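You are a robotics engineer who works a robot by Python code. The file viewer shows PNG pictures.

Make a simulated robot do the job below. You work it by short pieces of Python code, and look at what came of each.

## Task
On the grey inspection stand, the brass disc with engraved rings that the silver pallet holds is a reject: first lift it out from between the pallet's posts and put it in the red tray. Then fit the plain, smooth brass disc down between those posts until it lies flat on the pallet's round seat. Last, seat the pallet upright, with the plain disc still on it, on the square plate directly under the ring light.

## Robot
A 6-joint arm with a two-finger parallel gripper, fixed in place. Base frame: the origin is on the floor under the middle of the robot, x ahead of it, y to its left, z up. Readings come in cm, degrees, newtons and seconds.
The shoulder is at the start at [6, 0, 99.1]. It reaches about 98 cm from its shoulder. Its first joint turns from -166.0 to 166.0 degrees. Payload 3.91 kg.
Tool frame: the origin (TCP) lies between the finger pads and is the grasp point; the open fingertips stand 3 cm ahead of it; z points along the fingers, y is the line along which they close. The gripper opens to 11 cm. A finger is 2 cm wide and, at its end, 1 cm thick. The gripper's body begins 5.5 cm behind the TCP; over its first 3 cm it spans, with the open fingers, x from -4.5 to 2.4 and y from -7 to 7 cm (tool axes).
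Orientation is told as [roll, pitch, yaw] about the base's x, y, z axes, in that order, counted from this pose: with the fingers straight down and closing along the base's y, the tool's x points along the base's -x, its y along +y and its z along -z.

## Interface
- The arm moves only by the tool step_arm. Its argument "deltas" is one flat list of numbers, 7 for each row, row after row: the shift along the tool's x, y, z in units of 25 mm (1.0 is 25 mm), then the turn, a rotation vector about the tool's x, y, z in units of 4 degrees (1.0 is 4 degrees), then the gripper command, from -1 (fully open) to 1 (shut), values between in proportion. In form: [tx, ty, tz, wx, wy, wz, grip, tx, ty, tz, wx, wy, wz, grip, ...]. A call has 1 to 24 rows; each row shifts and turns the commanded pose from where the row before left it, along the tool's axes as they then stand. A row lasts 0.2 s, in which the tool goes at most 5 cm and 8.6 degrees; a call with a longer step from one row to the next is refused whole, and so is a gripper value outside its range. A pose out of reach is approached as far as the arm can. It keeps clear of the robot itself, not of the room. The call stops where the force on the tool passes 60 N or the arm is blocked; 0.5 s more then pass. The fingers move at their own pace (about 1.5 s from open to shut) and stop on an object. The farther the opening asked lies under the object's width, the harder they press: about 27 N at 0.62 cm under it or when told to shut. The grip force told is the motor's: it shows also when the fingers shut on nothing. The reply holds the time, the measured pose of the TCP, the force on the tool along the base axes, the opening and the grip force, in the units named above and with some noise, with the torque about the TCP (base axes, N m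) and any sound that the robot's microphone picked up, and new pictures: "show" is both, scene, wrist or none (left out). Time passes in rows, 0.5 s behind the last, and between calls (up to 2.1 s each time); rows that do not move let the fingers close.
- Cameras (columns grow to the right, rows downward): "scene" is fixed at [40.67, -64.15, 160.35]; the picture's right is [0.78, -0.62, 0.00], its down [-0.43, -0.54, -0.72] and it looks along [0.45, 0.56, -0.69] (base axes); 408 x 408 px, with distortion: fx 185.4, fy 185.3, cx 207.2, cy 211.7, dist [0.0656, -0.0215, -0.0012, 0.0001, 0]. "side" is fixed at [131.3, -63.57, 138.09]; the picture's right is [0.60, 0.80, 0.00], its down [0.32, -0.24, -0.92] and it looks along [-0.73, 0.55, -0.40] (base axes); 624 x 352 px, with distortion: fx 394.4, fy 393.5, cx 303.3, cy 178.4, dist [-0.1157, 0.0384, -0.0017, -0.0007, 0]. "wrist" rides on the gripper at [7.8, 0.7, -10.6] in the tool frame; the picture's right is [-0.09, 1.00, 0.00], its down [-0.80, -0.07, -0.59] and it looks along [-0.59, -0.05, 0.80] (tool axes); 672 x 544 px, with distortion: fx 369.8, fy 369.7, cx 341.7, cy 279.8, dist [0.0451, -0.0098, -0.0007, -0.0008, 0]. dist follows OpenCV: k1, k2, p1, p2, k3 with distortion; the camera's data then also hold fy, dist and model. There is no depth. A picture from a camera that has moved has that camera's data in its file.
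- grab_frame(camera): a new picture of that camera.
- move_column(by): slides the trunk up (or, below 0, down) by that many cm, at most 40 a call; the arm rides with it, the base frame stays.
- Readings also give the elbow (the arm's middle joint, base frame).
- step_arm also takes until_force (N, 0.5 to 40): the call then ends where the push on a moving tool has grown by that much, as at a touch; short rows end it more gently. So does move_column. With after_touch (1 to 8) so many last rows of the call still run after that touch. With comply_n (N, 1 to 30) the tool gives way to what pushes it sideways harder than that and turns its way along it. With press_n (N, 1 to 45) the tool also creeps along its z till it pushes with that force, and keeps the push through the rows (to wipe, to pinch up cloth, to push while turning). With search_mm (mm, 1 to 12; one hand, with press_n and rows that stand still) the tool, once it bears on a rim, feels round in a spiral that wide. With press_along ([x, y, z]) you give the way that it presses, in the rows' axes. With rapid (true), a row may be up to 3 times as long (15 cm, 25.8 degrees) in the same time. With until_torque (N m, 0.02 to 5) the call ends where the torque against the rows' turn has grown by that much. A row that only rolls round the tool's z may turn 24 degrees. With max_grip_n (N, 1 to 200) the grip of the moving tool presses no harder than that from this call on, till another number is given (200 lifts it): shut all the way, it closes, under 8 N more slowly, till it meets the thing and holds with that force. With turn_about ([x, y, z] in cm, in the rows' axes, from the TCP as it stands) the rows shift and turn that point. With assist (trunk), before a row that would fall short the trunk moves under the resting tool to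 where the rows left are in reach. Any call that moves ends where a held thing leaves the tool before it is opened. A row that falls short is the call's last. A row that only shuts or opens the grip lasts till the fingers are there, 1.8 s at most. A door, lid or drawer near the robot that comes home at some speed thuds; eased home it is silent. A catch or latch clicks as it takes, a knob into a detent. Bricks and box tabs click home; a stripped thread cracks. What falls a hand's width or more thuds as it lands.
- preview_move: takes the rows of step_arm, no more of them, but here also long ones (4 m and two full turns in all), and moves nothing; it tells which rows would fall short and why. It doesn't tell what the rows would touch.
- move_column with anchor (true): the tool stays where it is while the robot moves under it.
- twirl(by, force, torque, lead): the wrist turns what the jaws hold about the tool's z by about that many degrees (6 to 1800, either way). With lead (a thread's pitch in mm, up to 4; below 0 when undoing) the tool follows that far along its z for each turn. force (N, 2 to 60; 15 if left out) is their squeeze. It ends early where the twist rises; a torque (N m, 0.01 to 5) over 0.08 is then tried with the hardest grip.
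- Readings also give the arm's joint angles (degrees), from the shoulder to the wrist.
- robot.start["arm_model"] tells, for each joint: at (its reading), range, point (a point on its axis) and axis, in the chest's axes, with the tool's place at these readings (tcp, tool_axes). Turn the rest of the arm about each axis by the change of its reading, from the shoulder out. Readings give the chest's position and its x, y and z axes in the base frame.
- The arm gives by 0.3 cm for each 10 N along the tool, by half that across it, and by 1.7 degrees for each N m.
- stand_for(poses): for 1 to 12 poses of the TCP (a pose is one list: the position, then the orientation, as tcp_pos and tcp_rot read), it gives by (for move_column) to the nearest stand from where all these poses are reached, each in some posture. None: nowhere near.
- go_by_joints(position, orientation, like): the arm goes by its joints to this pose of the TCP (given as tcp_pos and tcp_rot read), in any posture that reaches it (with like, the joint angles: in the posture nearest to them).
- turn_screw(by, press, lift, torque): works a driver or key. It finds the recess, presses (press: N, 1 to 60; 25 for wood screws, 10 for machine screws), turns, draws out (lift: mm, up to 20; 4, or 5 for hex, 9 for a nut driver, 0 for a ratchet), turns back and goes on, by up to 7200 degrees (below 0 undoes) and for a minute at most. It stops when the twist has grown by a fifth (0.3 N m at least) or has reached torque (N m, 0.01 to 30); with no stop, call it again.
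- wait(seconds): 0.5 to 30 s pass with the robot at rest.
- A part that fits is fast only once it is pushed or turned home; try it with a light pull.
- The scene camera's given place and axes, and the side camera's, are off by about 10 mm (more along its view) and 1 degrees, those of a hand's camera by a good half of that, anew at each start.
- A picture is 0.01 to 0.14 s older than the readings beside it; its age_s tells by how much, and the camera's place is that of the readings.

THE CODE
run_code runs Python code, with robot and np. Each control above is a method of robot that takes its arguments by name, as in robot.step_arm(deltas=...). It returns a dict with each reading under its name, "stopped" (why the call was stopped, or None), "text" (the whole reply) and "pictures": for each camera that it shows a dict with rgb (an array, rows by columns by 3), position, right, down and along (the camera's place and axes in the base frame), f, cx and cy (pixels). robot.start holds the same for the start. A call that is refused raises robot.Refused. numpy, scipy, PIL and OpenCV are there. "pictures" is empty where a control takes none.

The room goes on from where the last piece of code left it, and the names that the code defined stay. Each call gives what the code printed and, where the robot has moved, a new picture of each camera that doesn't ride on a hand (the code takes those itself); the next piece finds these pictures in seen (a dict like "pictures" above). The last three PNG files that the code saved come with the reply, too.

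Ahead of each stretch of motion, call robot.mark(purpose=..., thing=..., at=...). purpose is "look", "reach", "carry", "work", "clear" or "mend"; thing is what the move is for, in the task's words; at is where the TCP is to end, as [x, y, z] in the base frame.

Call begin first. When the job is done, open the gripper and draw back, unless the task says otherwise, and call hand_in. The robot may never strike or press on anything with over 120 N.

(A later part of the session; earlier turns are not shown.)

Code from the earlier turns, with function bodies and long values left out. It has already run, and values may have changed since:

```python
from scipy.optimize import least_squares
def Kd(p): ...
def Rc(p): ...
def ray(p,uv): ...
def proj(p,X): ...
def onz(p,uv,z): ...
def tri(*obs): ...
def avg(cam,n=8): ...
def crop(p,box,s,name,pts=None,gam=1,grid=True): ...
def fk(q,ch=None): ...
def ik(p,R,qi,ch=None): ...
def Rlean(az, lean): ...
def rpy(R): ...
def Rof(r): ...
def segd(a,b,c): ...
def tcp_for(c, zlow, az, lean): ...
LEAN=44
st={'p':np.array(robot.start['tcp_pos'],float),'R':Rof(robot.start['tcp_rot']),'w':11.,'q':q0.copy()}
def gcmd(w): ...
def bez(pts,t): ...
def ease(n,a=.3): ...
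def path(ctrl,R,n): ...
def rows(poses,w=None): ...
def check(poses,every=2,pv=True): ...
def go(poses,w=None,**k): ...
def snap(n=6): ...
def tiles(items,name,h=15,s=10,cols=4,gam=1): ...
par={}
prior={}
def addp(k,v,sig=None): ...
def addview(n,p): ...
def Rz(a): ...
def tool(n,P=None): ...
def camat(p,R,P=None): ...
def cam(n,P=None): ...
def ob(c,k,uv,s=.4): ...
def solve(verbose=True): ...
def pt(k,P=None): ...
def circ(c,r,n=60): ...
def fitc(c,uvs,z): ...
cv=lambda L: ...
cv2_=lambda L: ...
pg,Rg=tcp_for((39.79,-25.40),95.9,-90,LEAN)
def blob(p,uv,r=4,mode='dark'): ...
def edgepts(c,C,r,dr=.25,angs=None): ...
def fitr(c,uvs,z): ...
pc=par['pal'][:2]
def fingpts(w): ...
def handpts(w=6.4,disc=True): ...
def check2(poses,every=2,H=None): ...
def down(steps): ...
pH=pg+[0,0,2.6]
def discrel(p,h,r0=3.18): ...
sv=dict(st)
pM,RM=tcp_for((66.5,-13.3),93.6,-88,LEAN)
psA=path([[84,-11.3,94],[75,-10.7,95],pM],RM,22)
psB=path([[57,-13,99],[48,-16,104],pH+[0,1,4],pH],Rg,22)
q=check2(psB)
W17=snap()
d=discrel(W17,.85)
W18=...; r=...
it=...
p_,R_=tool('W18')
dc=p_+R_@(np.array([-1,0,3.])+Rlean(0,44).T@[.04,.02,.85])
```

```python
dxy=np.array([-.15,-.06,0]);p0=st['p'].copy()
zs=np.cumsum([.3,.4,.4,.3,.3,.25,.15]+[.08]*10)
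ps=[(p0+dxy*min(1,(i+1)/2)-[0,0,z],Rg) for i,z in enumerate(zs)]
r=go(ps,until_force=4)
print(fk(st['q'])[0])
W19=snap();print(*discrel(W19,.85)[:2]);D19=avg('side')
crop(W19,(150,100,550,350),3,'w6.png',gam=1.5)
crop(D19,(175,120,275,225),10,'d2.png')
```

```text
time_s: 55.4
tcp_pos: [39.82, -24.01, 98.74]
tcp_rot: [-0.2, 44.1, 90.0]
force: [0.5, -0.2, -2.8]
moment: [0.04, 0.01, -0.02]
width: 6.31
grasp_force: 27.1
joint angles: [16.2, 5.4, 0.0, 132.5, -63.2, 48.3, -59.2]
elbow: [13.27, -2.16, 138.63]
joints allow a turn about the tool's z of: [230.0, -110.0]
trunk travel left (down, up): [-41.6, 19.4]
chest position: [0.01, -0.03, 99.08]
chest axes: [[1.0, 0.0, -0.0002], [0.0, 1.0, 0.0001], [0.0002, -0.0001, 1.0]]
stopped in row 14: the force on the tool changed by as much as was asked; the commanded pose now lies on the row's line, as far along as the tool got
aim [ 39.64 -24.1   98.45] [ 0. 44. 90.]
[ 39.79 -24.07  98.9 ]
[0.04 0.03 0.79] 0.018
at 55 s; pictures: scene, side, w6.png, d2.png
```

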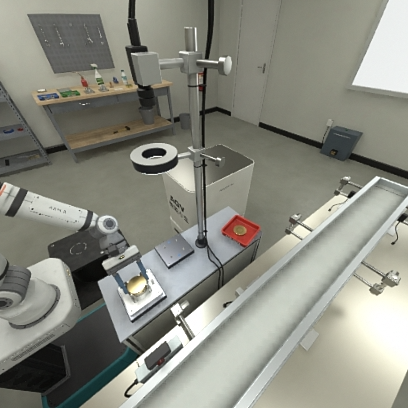

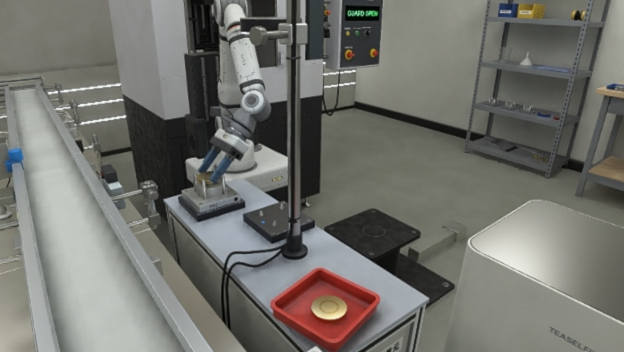

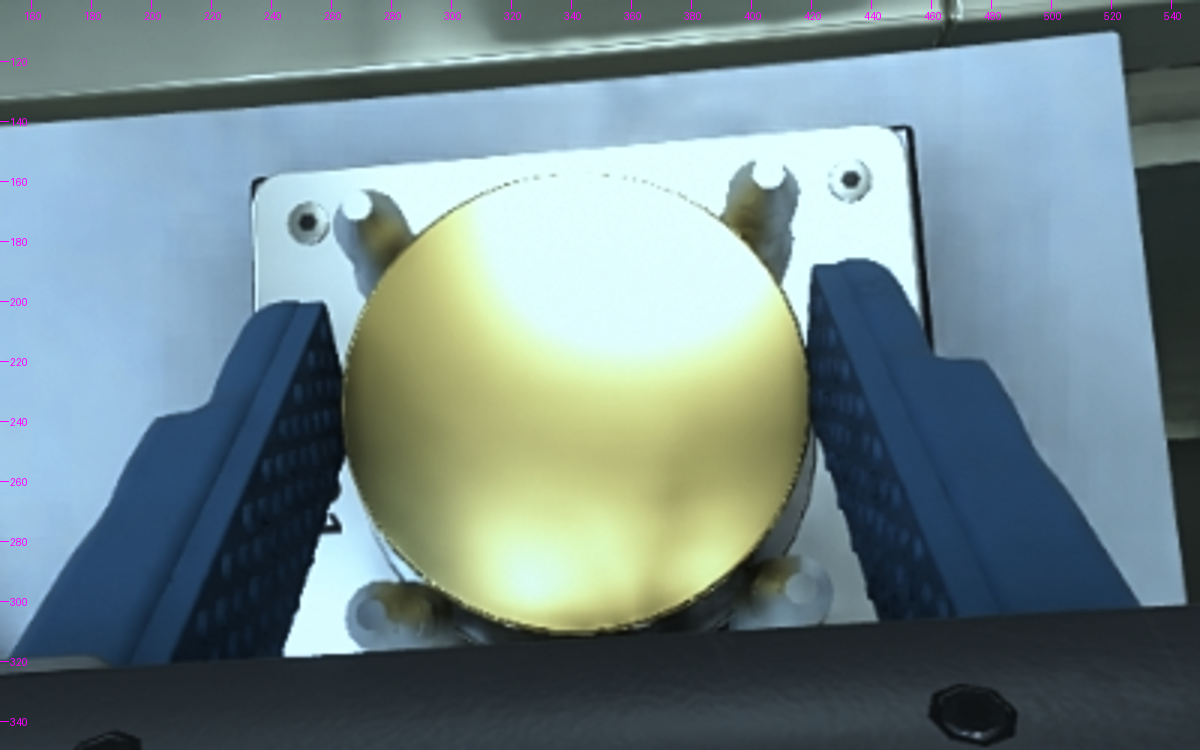

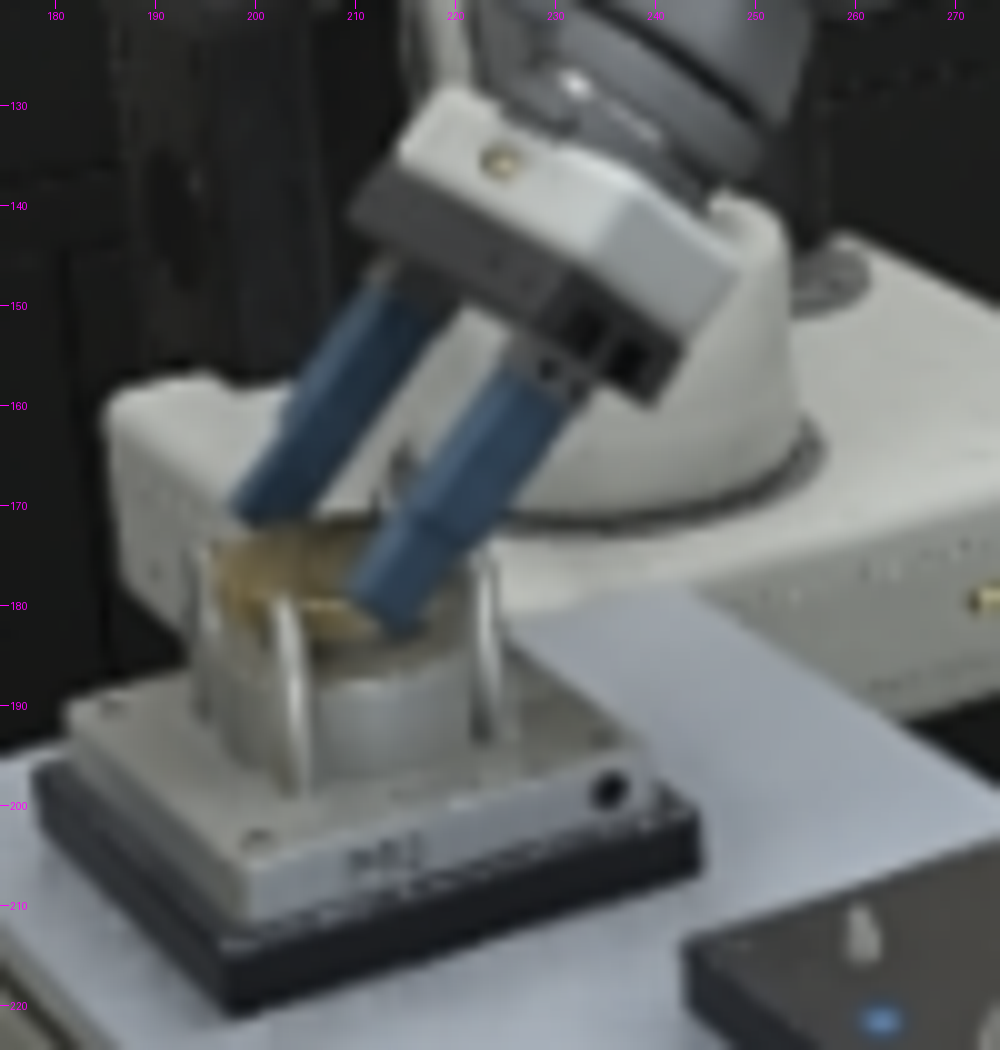

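```python
st['p']=np.array([39.64,-24.1,98.82]);st['R']=Rg
robot.mark(purpose='clear',thing='plain, smooth brass disc',at=[39.8,-24.0,98.8])
r=go([(st['p'],Rg)],w=8.7)
assert r['width']>8.3
W20=snap();print(*discrel(W20,.85)[:2]);D20=avg('side')
pB=np.array([39.64,-24.2,95.2])
robot.mark(purpose='reach',thing='silver pallet',at=[39.8,-24.1,95.2])
r=go(path([pB],Rg,7),until_force=4)
W21=snap();D21=avg('side')
crop(W20,(150,100,550,350),3,'w5.png',gam=1.5)
crop(W21,(100,50,600,350),3,'w6.png',gam=1.5)
crop(D21,(175,130,275,225),10,'d2.png')
```

```text
time_s: 56.1
tcp_pos: [39.87, -24.05, 98.76]
tcp_rot: [-0.2, 44.1, 90.0]
force: [0.5, 0.3, 0.6]
mean force: [-0.36, 0.02, -1.23]
moment: [0.01, -0.03, 0.01]
width: 8.68
grasp_force: 0.1
joint angles: [16.2, 5.5, 0.0, 132.4, -63.2, 48.3, -59.3]
elbow: [13.53, -2.22, 138.64]
joints allow a turn about the tool's z of: [230.0, -110.0]
trunk travel left (down, up): [-41.6, 19.4]
chest position: [-0.0, -0.03, 99.09]
chest axes: [[1.0, 0.0, -0.0001], [0.0, 1.0, 0.0], [0.0001, 0.0, 1.0]]
aim [ 39.64 -24.1   98.82] [ 0. 44. 90.]
[ 0.02 -0.04  0.76] 0.017
time_s: 58.2
tcp_pos: [39.82, -24.05, 95.34]
tcp_rot: [-0.1, 44.1, 90.1]
force: [-0.4, 0.9, 0.1]
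moment: [0.01, 0.02, 0.02]
width: 8.68
grasp_force: 0.1
joint angles: [16.2, 9.8, 0.0, 134.6, -68.7, 45.7, -51.3]
elbow: [15.94, -2.81, 137.94]
joints allow a turn about the tool's z of: [220.0, -120.0]
trunk travel left (down, up): [-41.6, 19.4]
chest position: [-0.0, -0.02, 99.08]
chest axes: [[1.0, 0.0, -0.0001], [0.0, 1.0, -0.0001], [0.0001, 0.0001, 1.0]]
aim [ 39.64 -24.2   95.2 ] [ 0. 44. 90.]
at 58 s; pictures: scene, side, w5.png, w6.png, d2.png
```

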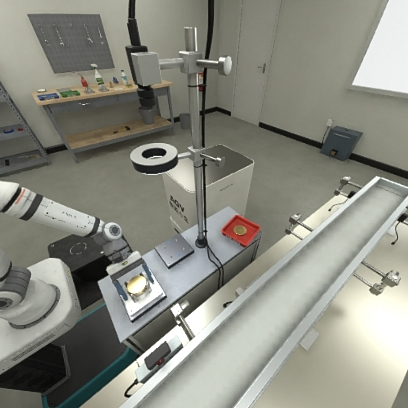

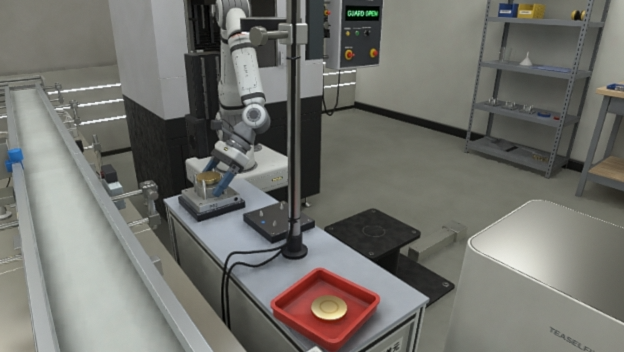

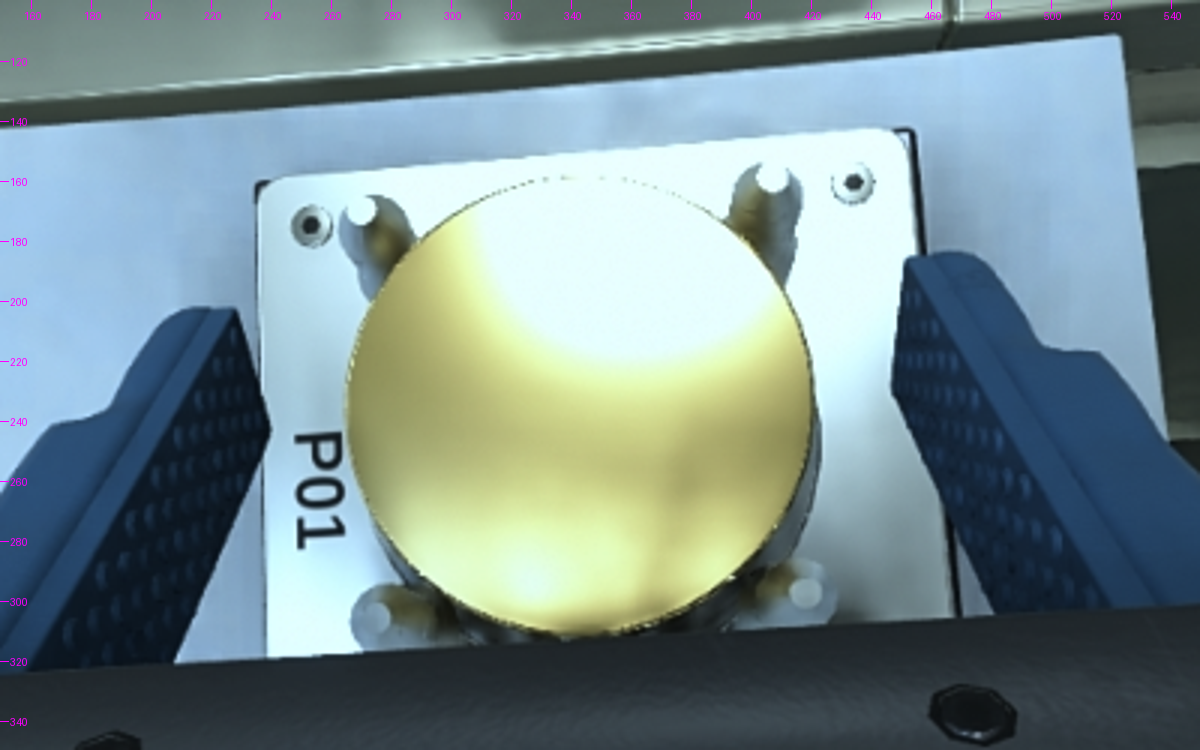

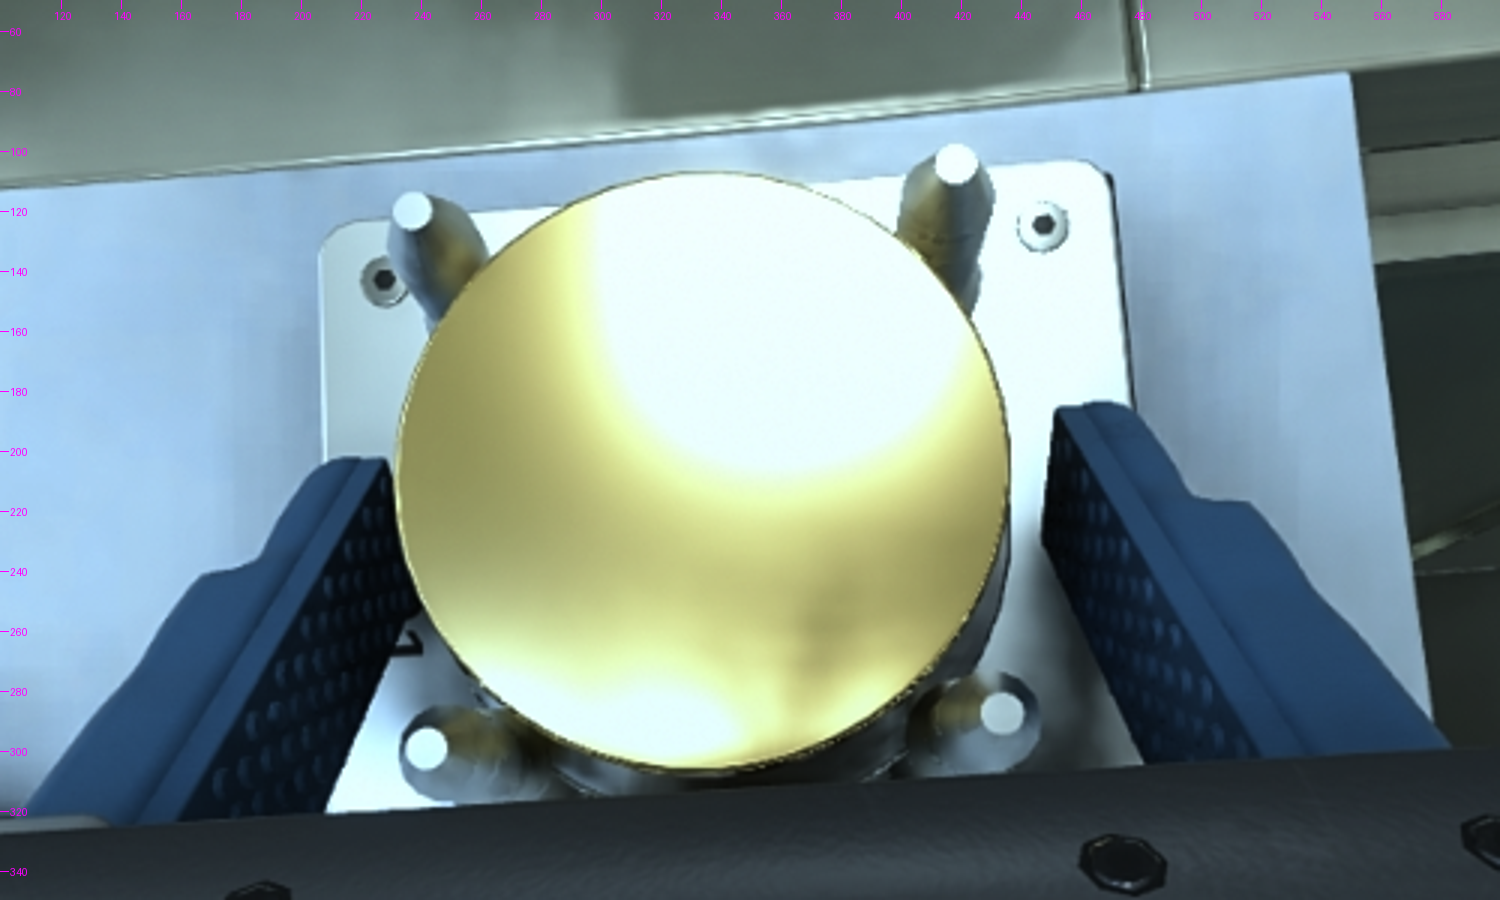

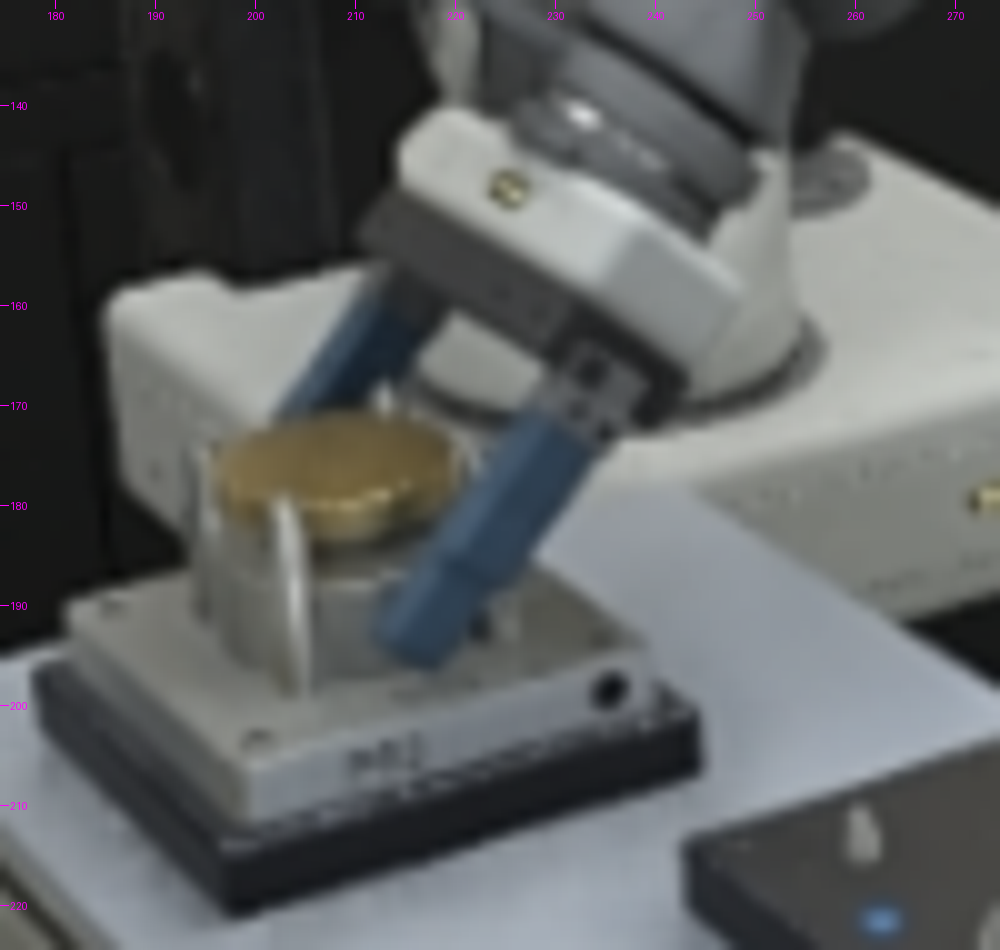

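```python
PK=[('pscrew',1,-1),('pscrew',-1,-1),('post',1,-1),('post',-1,-1),('post',1,1),('post',-1,1)]
def palfeat(p,guess):
    return np.array([blob(p,g,4.5,'dark') if k[0]=='pscrew' else blob(p,g,8.5,'bright') for k,g in zip(PK,guess)])
g21=palfeat(W21,[(227.7,142.8),(447.3,124.3),(237,120),(418.3,104),(241.5,299),(433.5,287)]);print(g21)
r=go([(st['p'],Rg)]*2,w=0)
W22=snap();g22=palfeat(W22,g21);print(g22-g21)
assert 6.8<r['width']<7.4
robot.mark(purpose='carry',thing='silver pallet',at=[59.4,-14.95,95.3])
r=go(path([pB+[0,0,3.3]],Rg,12))
W23=snap();g23=palfeat(W23,g22);print(g23-g22);D23=avg('side')
crop(W23,(100,50,600,350),3,'w6.png',gam=1.5,pts=g23)
crop(D23,(165,120,325,250),7,'d2.png')
```

```text
[[227.57 142.83]
 [447.57 124.49]
 [236.09 118.16]
 [418.37 101.9 ]
 [241.57 299.48]
 [433.49 287.7 ]]
time_s: 59.9
tcp_pos: [39.83, -24.06, 95.31]
tcp_rot: [-0.1, 44.1, 90.1]
force: [-2.4, 0.3, -0.1]
mean force: [-0.12, 0.68, -0.08]
moment: [0.04, -0.01, 0.02]
width: 7.13
grasp_force: 27.0
joint angles: [16.2, 9.8, 0.0, 134.6, -68.7, 45.6, -51.3]
elbow: [15.94, -2.81, 137.94]
joints allow a turn about the tool's z of: [220.0, -120.0]
trunk travel left (down, up): [-41.6, 19.4]
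chest position: [0.01, -0.03, 99.08]
chest axes: [[1.0, 0.0, -0.0002], [0.0, 1.0, 0.0], [0.0002, 0.0, 1.0]]
aim [ 39.64 -24.2   95.2 ] [ 0. 44. 90.]
[[ 0.27 -0.83]
 [ 0.74 -0.87]
 [ 0.69 -1.04]
 [ 1.05 -0.92]
 [ 0.83 -0.95]
 [ 0.83 -0.56]]
time_s: 62.7
tcp_pos: [39.89, -24.13, 98.7]
tcp_rot: [-0.2, 44.1, 90.1]
force: [-0.1, 0.4, -12.0]
moment: [0.15, 0.01, -0.01]
width: 7.13
grasp_force: 27.2
joint angles: [16.2, 5.7, 0.0, 132.6, -63.5, 48.2, -58.8]
elbow: [13.4, -2.11, 138.39]
joints allow a turn about the tool's z of: [230.0, -110.0]
trunk travel left (down, up): [-41.6, 19.4]
chest position: [0.01, -0.08, 99.15]
chest axes: [[1.0, 0.0, -0.0007], [0.0, 1.0, 0.0003], [0.0007, -0.0003, 1.0]]
aim [ 39.64 -24.2   98.5 ] [ 0. 44. 90.]
[[-0.18 -0.19]
 [ 0.17 -0.31]
 [ 0.16  1.68]
 [-0.06  2.45]
 [ 0.05  0.71]
 [ 0.12  0.42]]
at 63 s; pictures: scene, side, w6.png, d2.png
```

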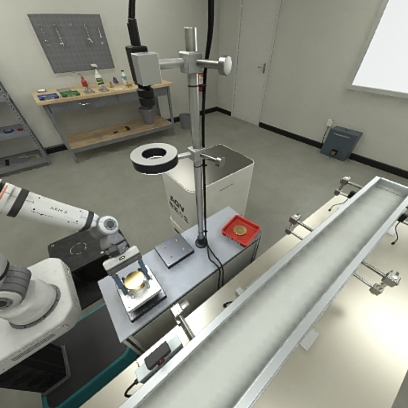

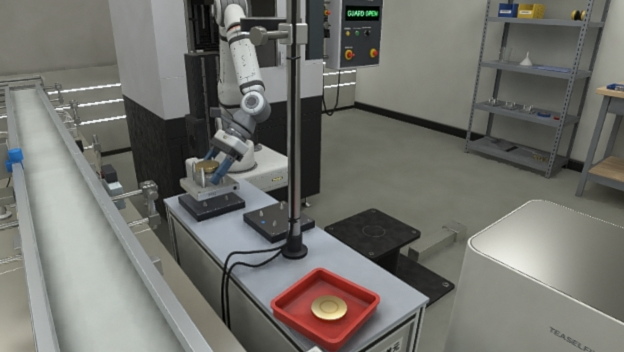

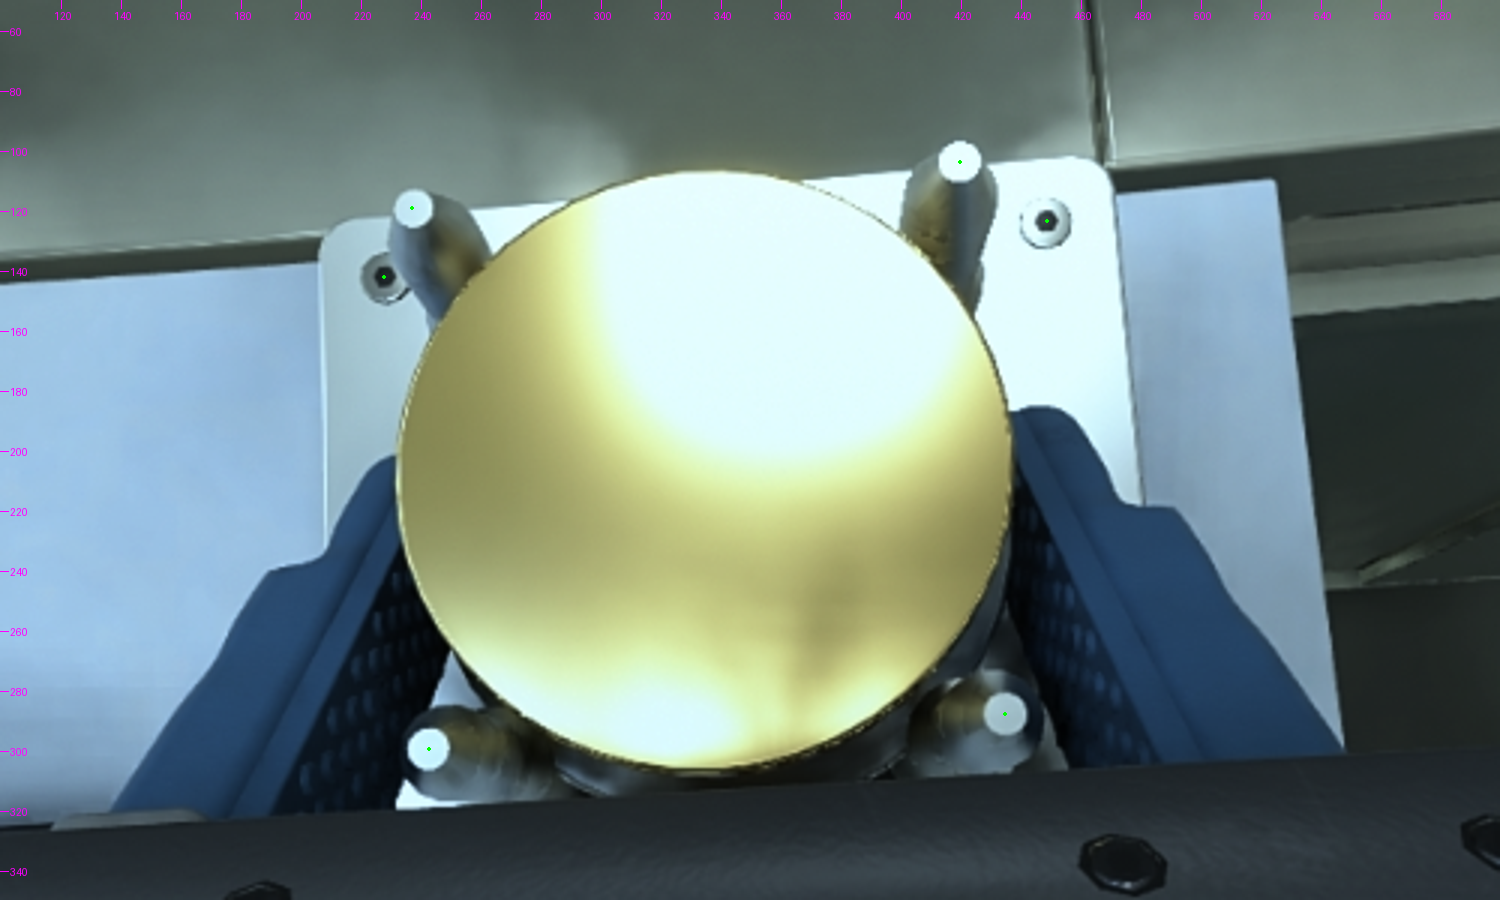

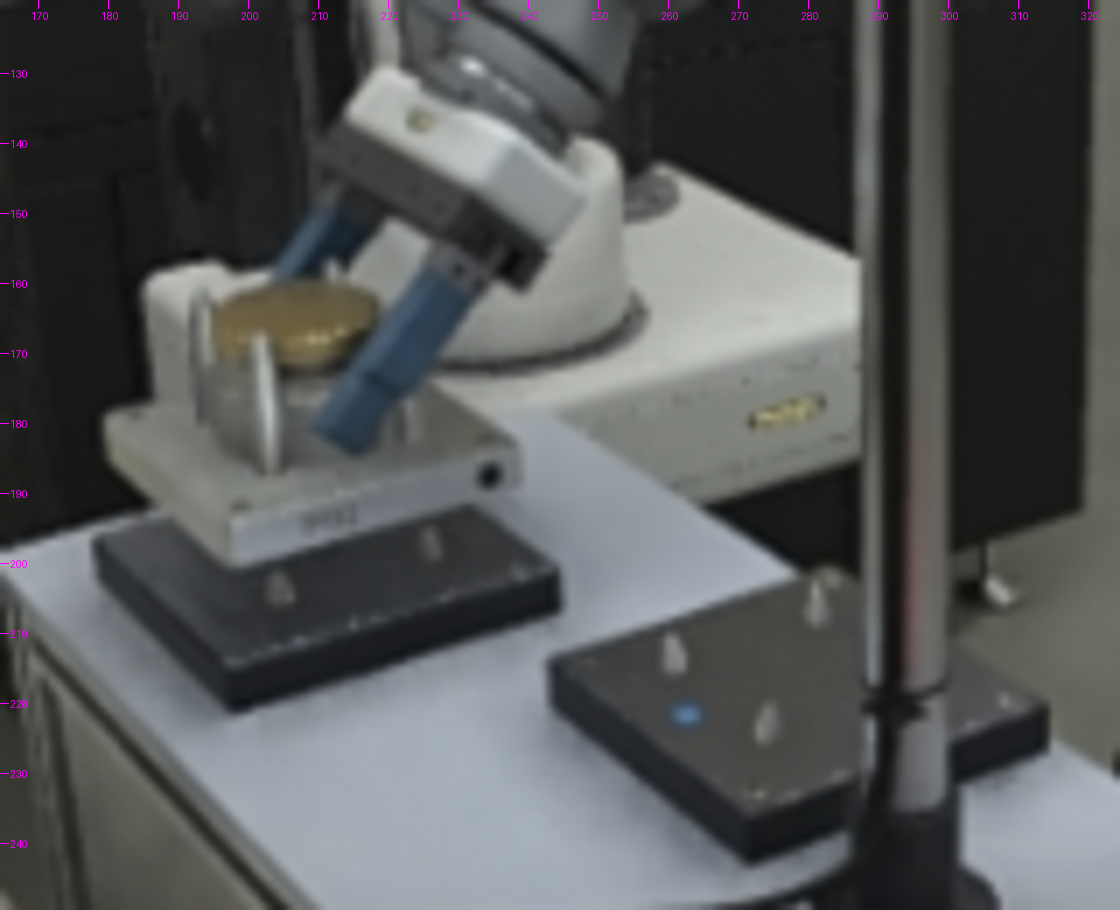

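```python
cD=cam('D');print([onz(cD,uv,91.44)-par['pal'][:3] for uv in [(204,200.8),(225.7,194.3)]])
dT=np.r_[par['pl'][:2]-par['pal'][:2],0];print(dT)
pE=pB+dT+[0.03,0.03,2.3]
ps=path([pB+dT*.5+[0,0,3.6],pB+dT*.95+[0,0,3.5],pE],Rg,20)
check2(ps,4);pv=robot.preview_move(deltas=rows(ps)[0])['text'];assert 'every row' in pv
r=go(ps)
W24=snap();g24=palfeat(W24,g23);print(g24-g23);D24=avg('side',16);S24=avg('scene')
crop(W24,(0,0,672,400),2,'w6.png',pts=g24)
crop(D24,(225,140,335,250),10,'d2.png')
```

```text
[array([ 3.17, -3.19, -0.57]), array([ 3.  ,  3.24, -0.57])]
[19.58  9.12  0.  ]
0 [ 39.76 -24.15  98.5 ] [ 16.   6. 133. -64.  48. -59.] e0.00 dq0 d0.1 arm-pole 28.7 hand-pole 23.3 rim 35.0 ring 18.5
4 [ 42.58 -22.83  98.58] [ 13.   9. 129. -61.  50. -59.] e0.00 dq1 d1.2 arm-pole 26.5 hand-pole 20.5 rim 32.1 ring 16.8
8 [ 48.1  -20.26  98.64] [  8.  15. 120. -57.  55. -59.] e0.00 dq2 d1.6 arm-pole 22.7 hand-pole 15.1 rim 26.5 ring 14.3
12 [ 53.74 -17.63  98.52] [  4.  21. 111. -54.  59. -60.] e0.00 dq2 d1.6 arm-pole 19.8 hand-pole 10.4 rim 20.9 ring 12.7
16 [ 58.29 -15.5   97.97] [  1.  27. 103. -52.  62. -61.] e0.00 dq1 d0.9 arm-pole 18.4 hand-pole 7.9 rim 17.7 ring 12.2
19 [ 59.25 -15.05  97.5 ] [  1.  28. 101. -52.  63. -61.] e0.00 dq0 d0.1 arm-pole 18.2 hand-pole 7.3 rim 17.0 ring 12.3
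time_s: 67.1
tcp_pos: [59.33, -14.9, 97.58]
tcp_rot: [-0.2, 44.1, 90.1]
force: [-0.3, 0.3, -12.5]
moment: [0.17, 0.0, -0.02]
width: 7.13
grasp_force: 26.9
joint angles: [0.7, 27.9, 0.0, 100.9, -51.5, 62.7, -61.1]
elbow: [28.0, -0.38, 132.43]
joints allow a turn about the tool's z of: [230.0, -110.0]
trunk travel left (down, up): [-41.6, 19.4]
chest position: [0.03, -0.07, 99.15]
chest axes: [[1.0, 0.0, -0.001], [0.0, 1.0, 0.0002], [0.001, -0.0002, 1.0]]
aim [ 59.25 -15.05  97.5 ] [ 0. 44. 90.]
[[ 0.08 -0.11]
 [-0.11  0.05]
 [-1.06 -2.82]
 [ 0.31 -2.52]
 [ 0.06 -0.13]
 [ 0.07 -0.14]]
at 67 s; pictures: scene, side, w6.png, d2.png
```

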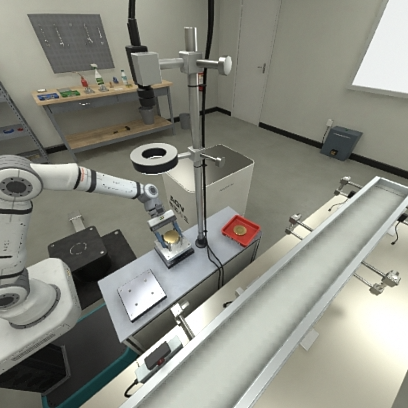

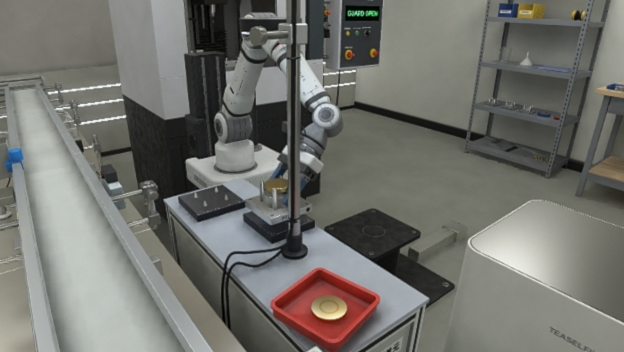

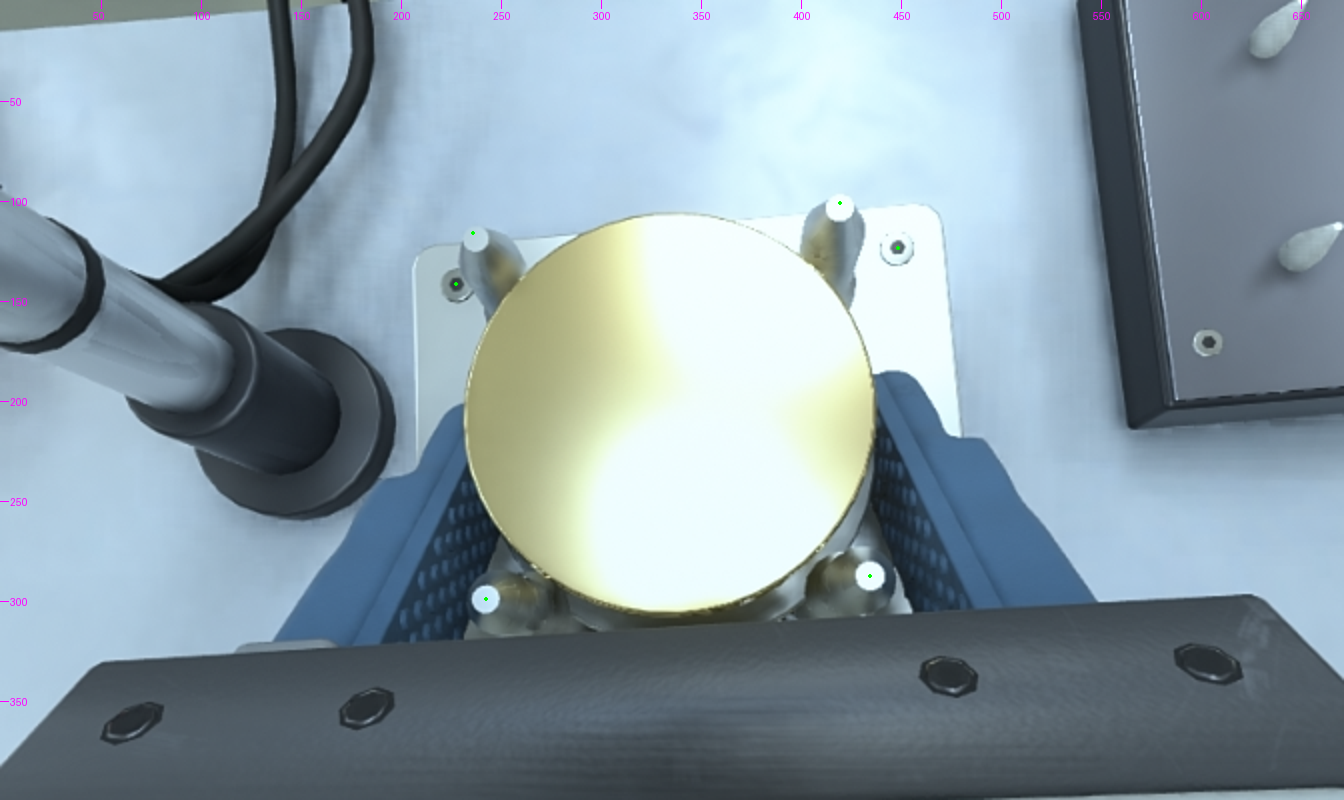

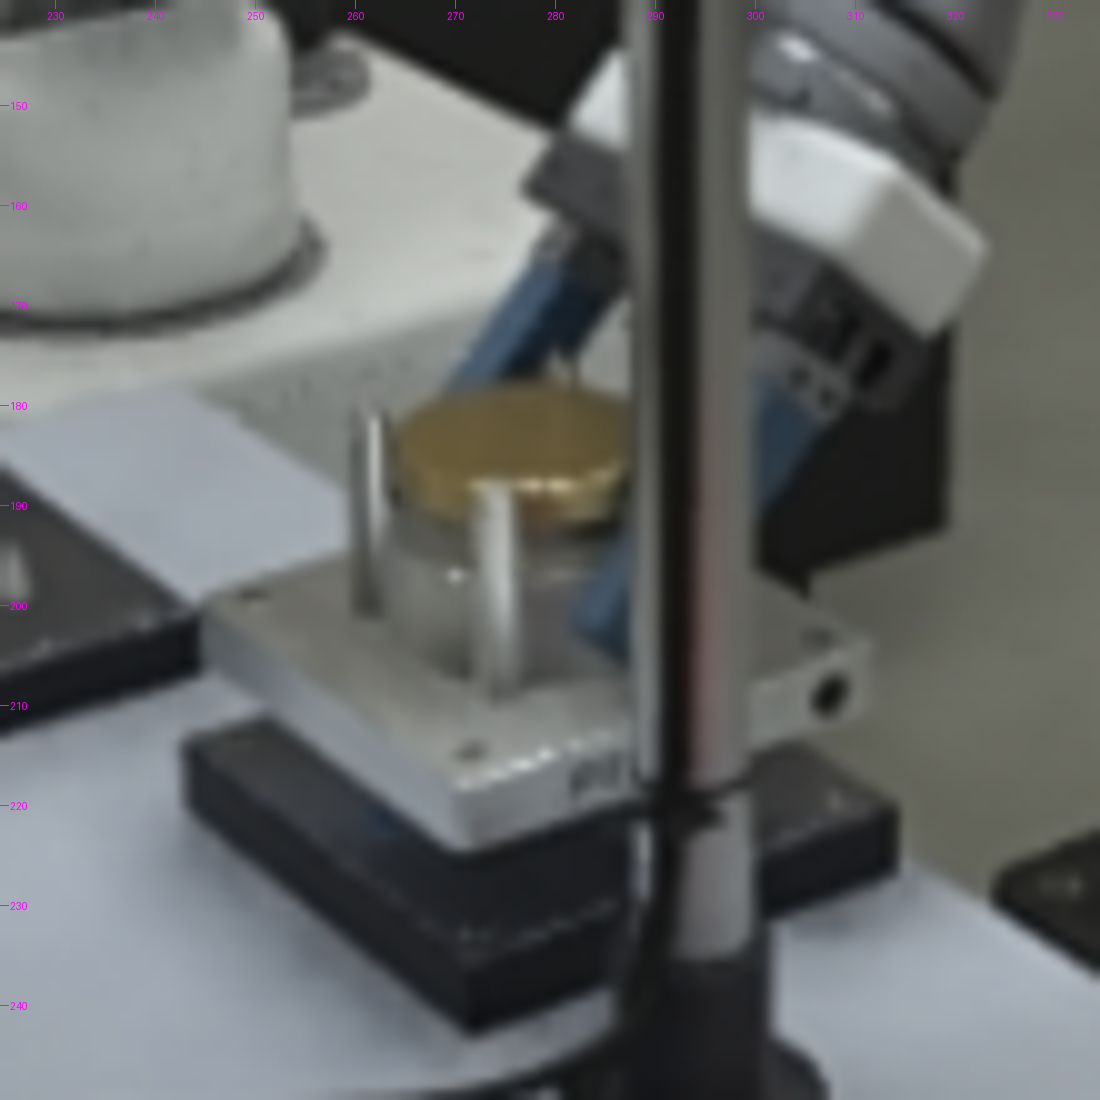

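```python
addview('W24',W24);prior['vW24']=(np.zeros(6),np.array([.09]*3+[.12]*3));addp('pal2',[59.37,-16.26,94.3,0])
for k,uv in zip(PK,g23): ob('W24',k+('pal2',),uv,.4)
for k,uv in [(('pscrew',1,-1),(271.5,214.7)),(('pscrew',1,1),(306.5,203.2)),(('pscrew',-1,-1),(250,199))]:
    b=blob(D24,uv,2.2);print(b);ob('D',k+('pal2',),b,.3)
solve()
for n,g in [('W5',(226,120)),('W17',(259,145)),('W24',(148,211.5))]:
    c=cam(n)
    angs={'W5':np.r_[-10:30:5,150:240:5],'W17':np.r_[-10:25:5,160:240:5],'W24':np.r_[20:100:5]}[n]
    e=edgepts(c,[71.75,-20.3,88.65],2.9,.25,angs)
    X=np.array([onz(c,uv,88.65)[:2] for uv in e]);s=least_squares(lambda x:np.linalg.norm(X-x,axis=1)-2.9,[71.7,-20.3],loss='cauchy',f_scale=.02);print(n,s.x)
c=cam('W24');print('src screw',onz(c,blob(W24,(604,170.5),4),90.1)-par['pal'][:3],'src pin',onz(c,(669,113),91.44)-par['pal'][:3])
crop(c,(80,150,215,275),6,'a.png',pts=np.r_[proj(c,circ([71.75,-20.3,88.65],2.9,36)),proj(c,circ([71.75,-20.3,87.9],2.9,36))],gam=.6)
c=cam('W17');crop(c,(195,85,330,210),6,'b.png',pts=np.r_[proj(c,circ([71.75,-20.3,88.65],2.9,36)),proj(c,circ([71.75,-20.3,87.9],2.9,36))],gam=.6)
```

```text
[271.68 214.63]
[306.16 203.45]
[249.98 199.  ]
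rms 0.48724670453150787
cW [-0.75 -0.03 -0.21  0.37 -0.17  0.48] +- [0.04 0.02 0.07 0.1  0.07 0.07]
cS [0.82 0.11 1.14 0.72 0.24 0.05] +- [0.45 0.49 0.49 0.39 0.3  0.27]
cD [ 0.56  0.02 -0.28 -0.33 -0.22  0.23] +- [0.21 0.32 0.38 0.21 0.19 0.11]
vW0 [-0.03  0.01  0.   -0.01  0.08 -0.01] +- [0.06 0.05 0.05 0.09 0.11 0.09]
vW1 [ 0.02  0.03  0.04  0.04 -0.03 -0.  ] +- [0.04 0.04 0.04 0.1  0.08 0.07]
pal [ 39.8  -25.37  92.01   0.14] +- [0.04 0.06 0.08 0.1 ]
palg [4.99 2.75 5.39] +- [0.01 0.01 0.04]
pl [ 59.37 -16.25  90.07   0.07] +- [0.04 0.05 0.08 0.11]
plg [6.63 5.6  4.48 3.09 1.37] +- [0.04 0.01 0.01 0.02 0.03]
src [ 39.83 -25.41   0.14] +- [0.06 0.07 0.26]
stand [ 28.   100.07 -35.02  -8.98  87.82  -0.09] +- [0.11 0.1  0.13 0.26 0.13 0.15]
fing [0.97 3.   0.06] +- [0.01 0.05 0.02]
plg2 [6.27 5.3  3.09] +- [0.04 0.01 0.02]
srcg [ 6.67  6.87 89.92] +- [0.05 0.05 0.13]
vW2 [-0.03  0.01 -0.01  0.04 -0.03 -0.02] +- [0.04 0.04 0.04 0.09 0.08 0.08]
vW5 [ 0.03 -0.17 -0.06 -0.06  0.03  0.08] +- [0.07 0.05 0.07 0.14 0.15 0.1 ]
vW6 [ 0. -0.  0.  0. -0.  0.] +- [0.06 0.06 0.06 0.12 0.12 0.12]
vW8 [-0.02  0.01  0.02  0.01 -0.01  0.  ] +- [0.06 0.06 0.06 0.12 0.12 0.12]
vW9 [-0.  0. -0.  0. -0. -0.] +- [0.06 0.06 0.06 0.12 0.12 0.12]
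vW12 [-0. -0. -0.  0. -0. -0.] +- [0.06 0.06 0.06 0.12 0.12 0.12]
vW17 [ 0.03  0.02 -0.04 -0.03  0.   -0.01] +- [0.05 0.05 0.06 0.11 0.1  0.09]
vW18 [ 0.09 -0.08 -0.03 -0.05  0.03 -0.04] +- [0.04 0.04 0.05 0.1  0.1  0.09]
vW24 [ 0.01 -0.01 -0.05  0.13  0.02 -0.04] +- [0.08 0.06 0.07 0.11 0.09 0.12]
pal2 [ 59.35 -16.17  94.32   0.18] +- [0.08 0.07 0.09 0.15]
W5 [ 71.82 -20.43]
W17 [ 71.69 -20.36]
W24 [ 71.71 -20.16]
src screw [ 5.6   5.35 -1.91] src pin [ 3.13  3.17 -0.57]
at 67 s; pictures: a.png, b.png
```

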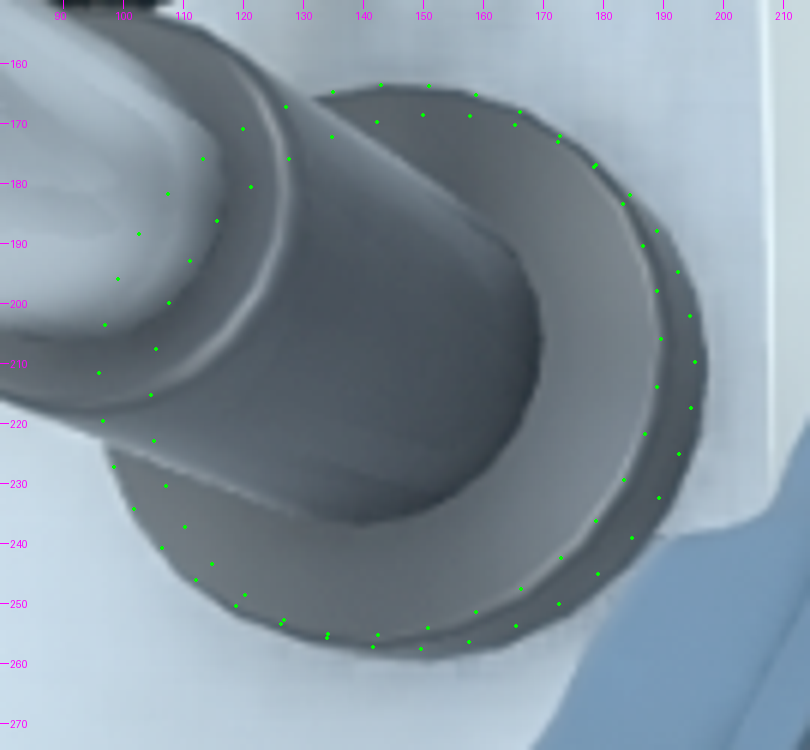

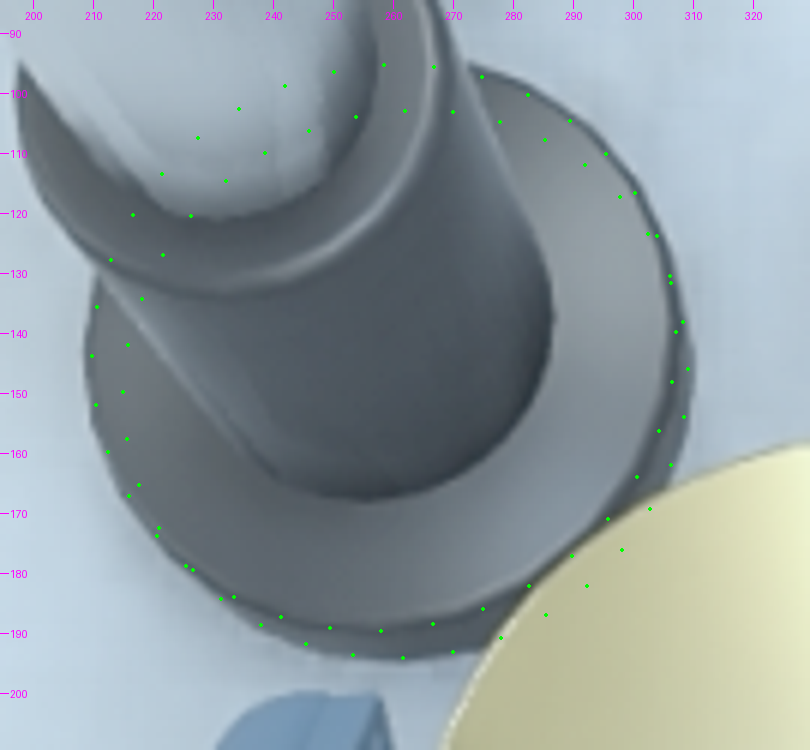

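```python
dxy=np.array([.04,-.05,0]);p0=st['p'].copy()
zs=np.cumsum([.25,.35,.3,.25,.25,.25,.2,.15]+[.08]*12)
ps=[(p0+dxy*min(1,(i+1)/2)-[0,0,z],Rg) for i,z in enumerate(zs)]
r=go(ps,until_force=16)
print(fk(st['q'])[0])
W25=snap();g25=palfeat(W25,g23);print(g25-g24);D25=avg('side',16)
crop(W25,(0,0,672,400),2,'w6.png')
cD=cam('D');cD['rgb']=D25['rgb'];par['pal3']=np.r_[par['pl'][:2],92.01,0.07]
crop(cD,(225,140,335,250),10,'d2.png',pts=proj(cD,[pt(('pscrew',a,b,'pal3')) for a,b in[(1,-1),(1,1),(-1,-1)]]))
```

```text
time_s: 71.8
tcp_pos: [59.57, -14.8, 95.26]
tcp_rot: [-0.1, 44.3, 89.9]
force: [0.6, -0.1, -8.6]
moment: [0.01, -0.01, 0.02]
width: 7.13
grasp_force: 26.8
joint angles: [0.6, 30.0, 0.0, 101.8, -52.9, 61.0, -58.3]
elbow: [29.63, -0.38, 131.6]
joints allow a turn about the tool's z of: [230.0, -110.0]
trunk travel left (down, up): [-41.6, 19.4]
chest position: [0.02, -0.06, 99.14]
chest axes: [[1.0, 0.0, -0.0009], [0.0, 1.0, 0.0001], [0.0009, -0.0001, 1.0]]
stopped in row 20: the force on the tool changed by as much as was asked; the commanded pose now lies on the row's line, as far along as the tool got
aim [ 59.29 -15.1   94.54] [ 0. 44. 90.]
[ 59.41 -14.89  95.32]
[[ 0.33  0.55]
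 [-0.25  0.68]
 [ 0.59 -0.46]
 [-0.07 -0.66]
 [-0.3  -1.57]
 [-0.04 -1.52]]
at 72 s; pictures: scene, side, w6.png, d2.png
```

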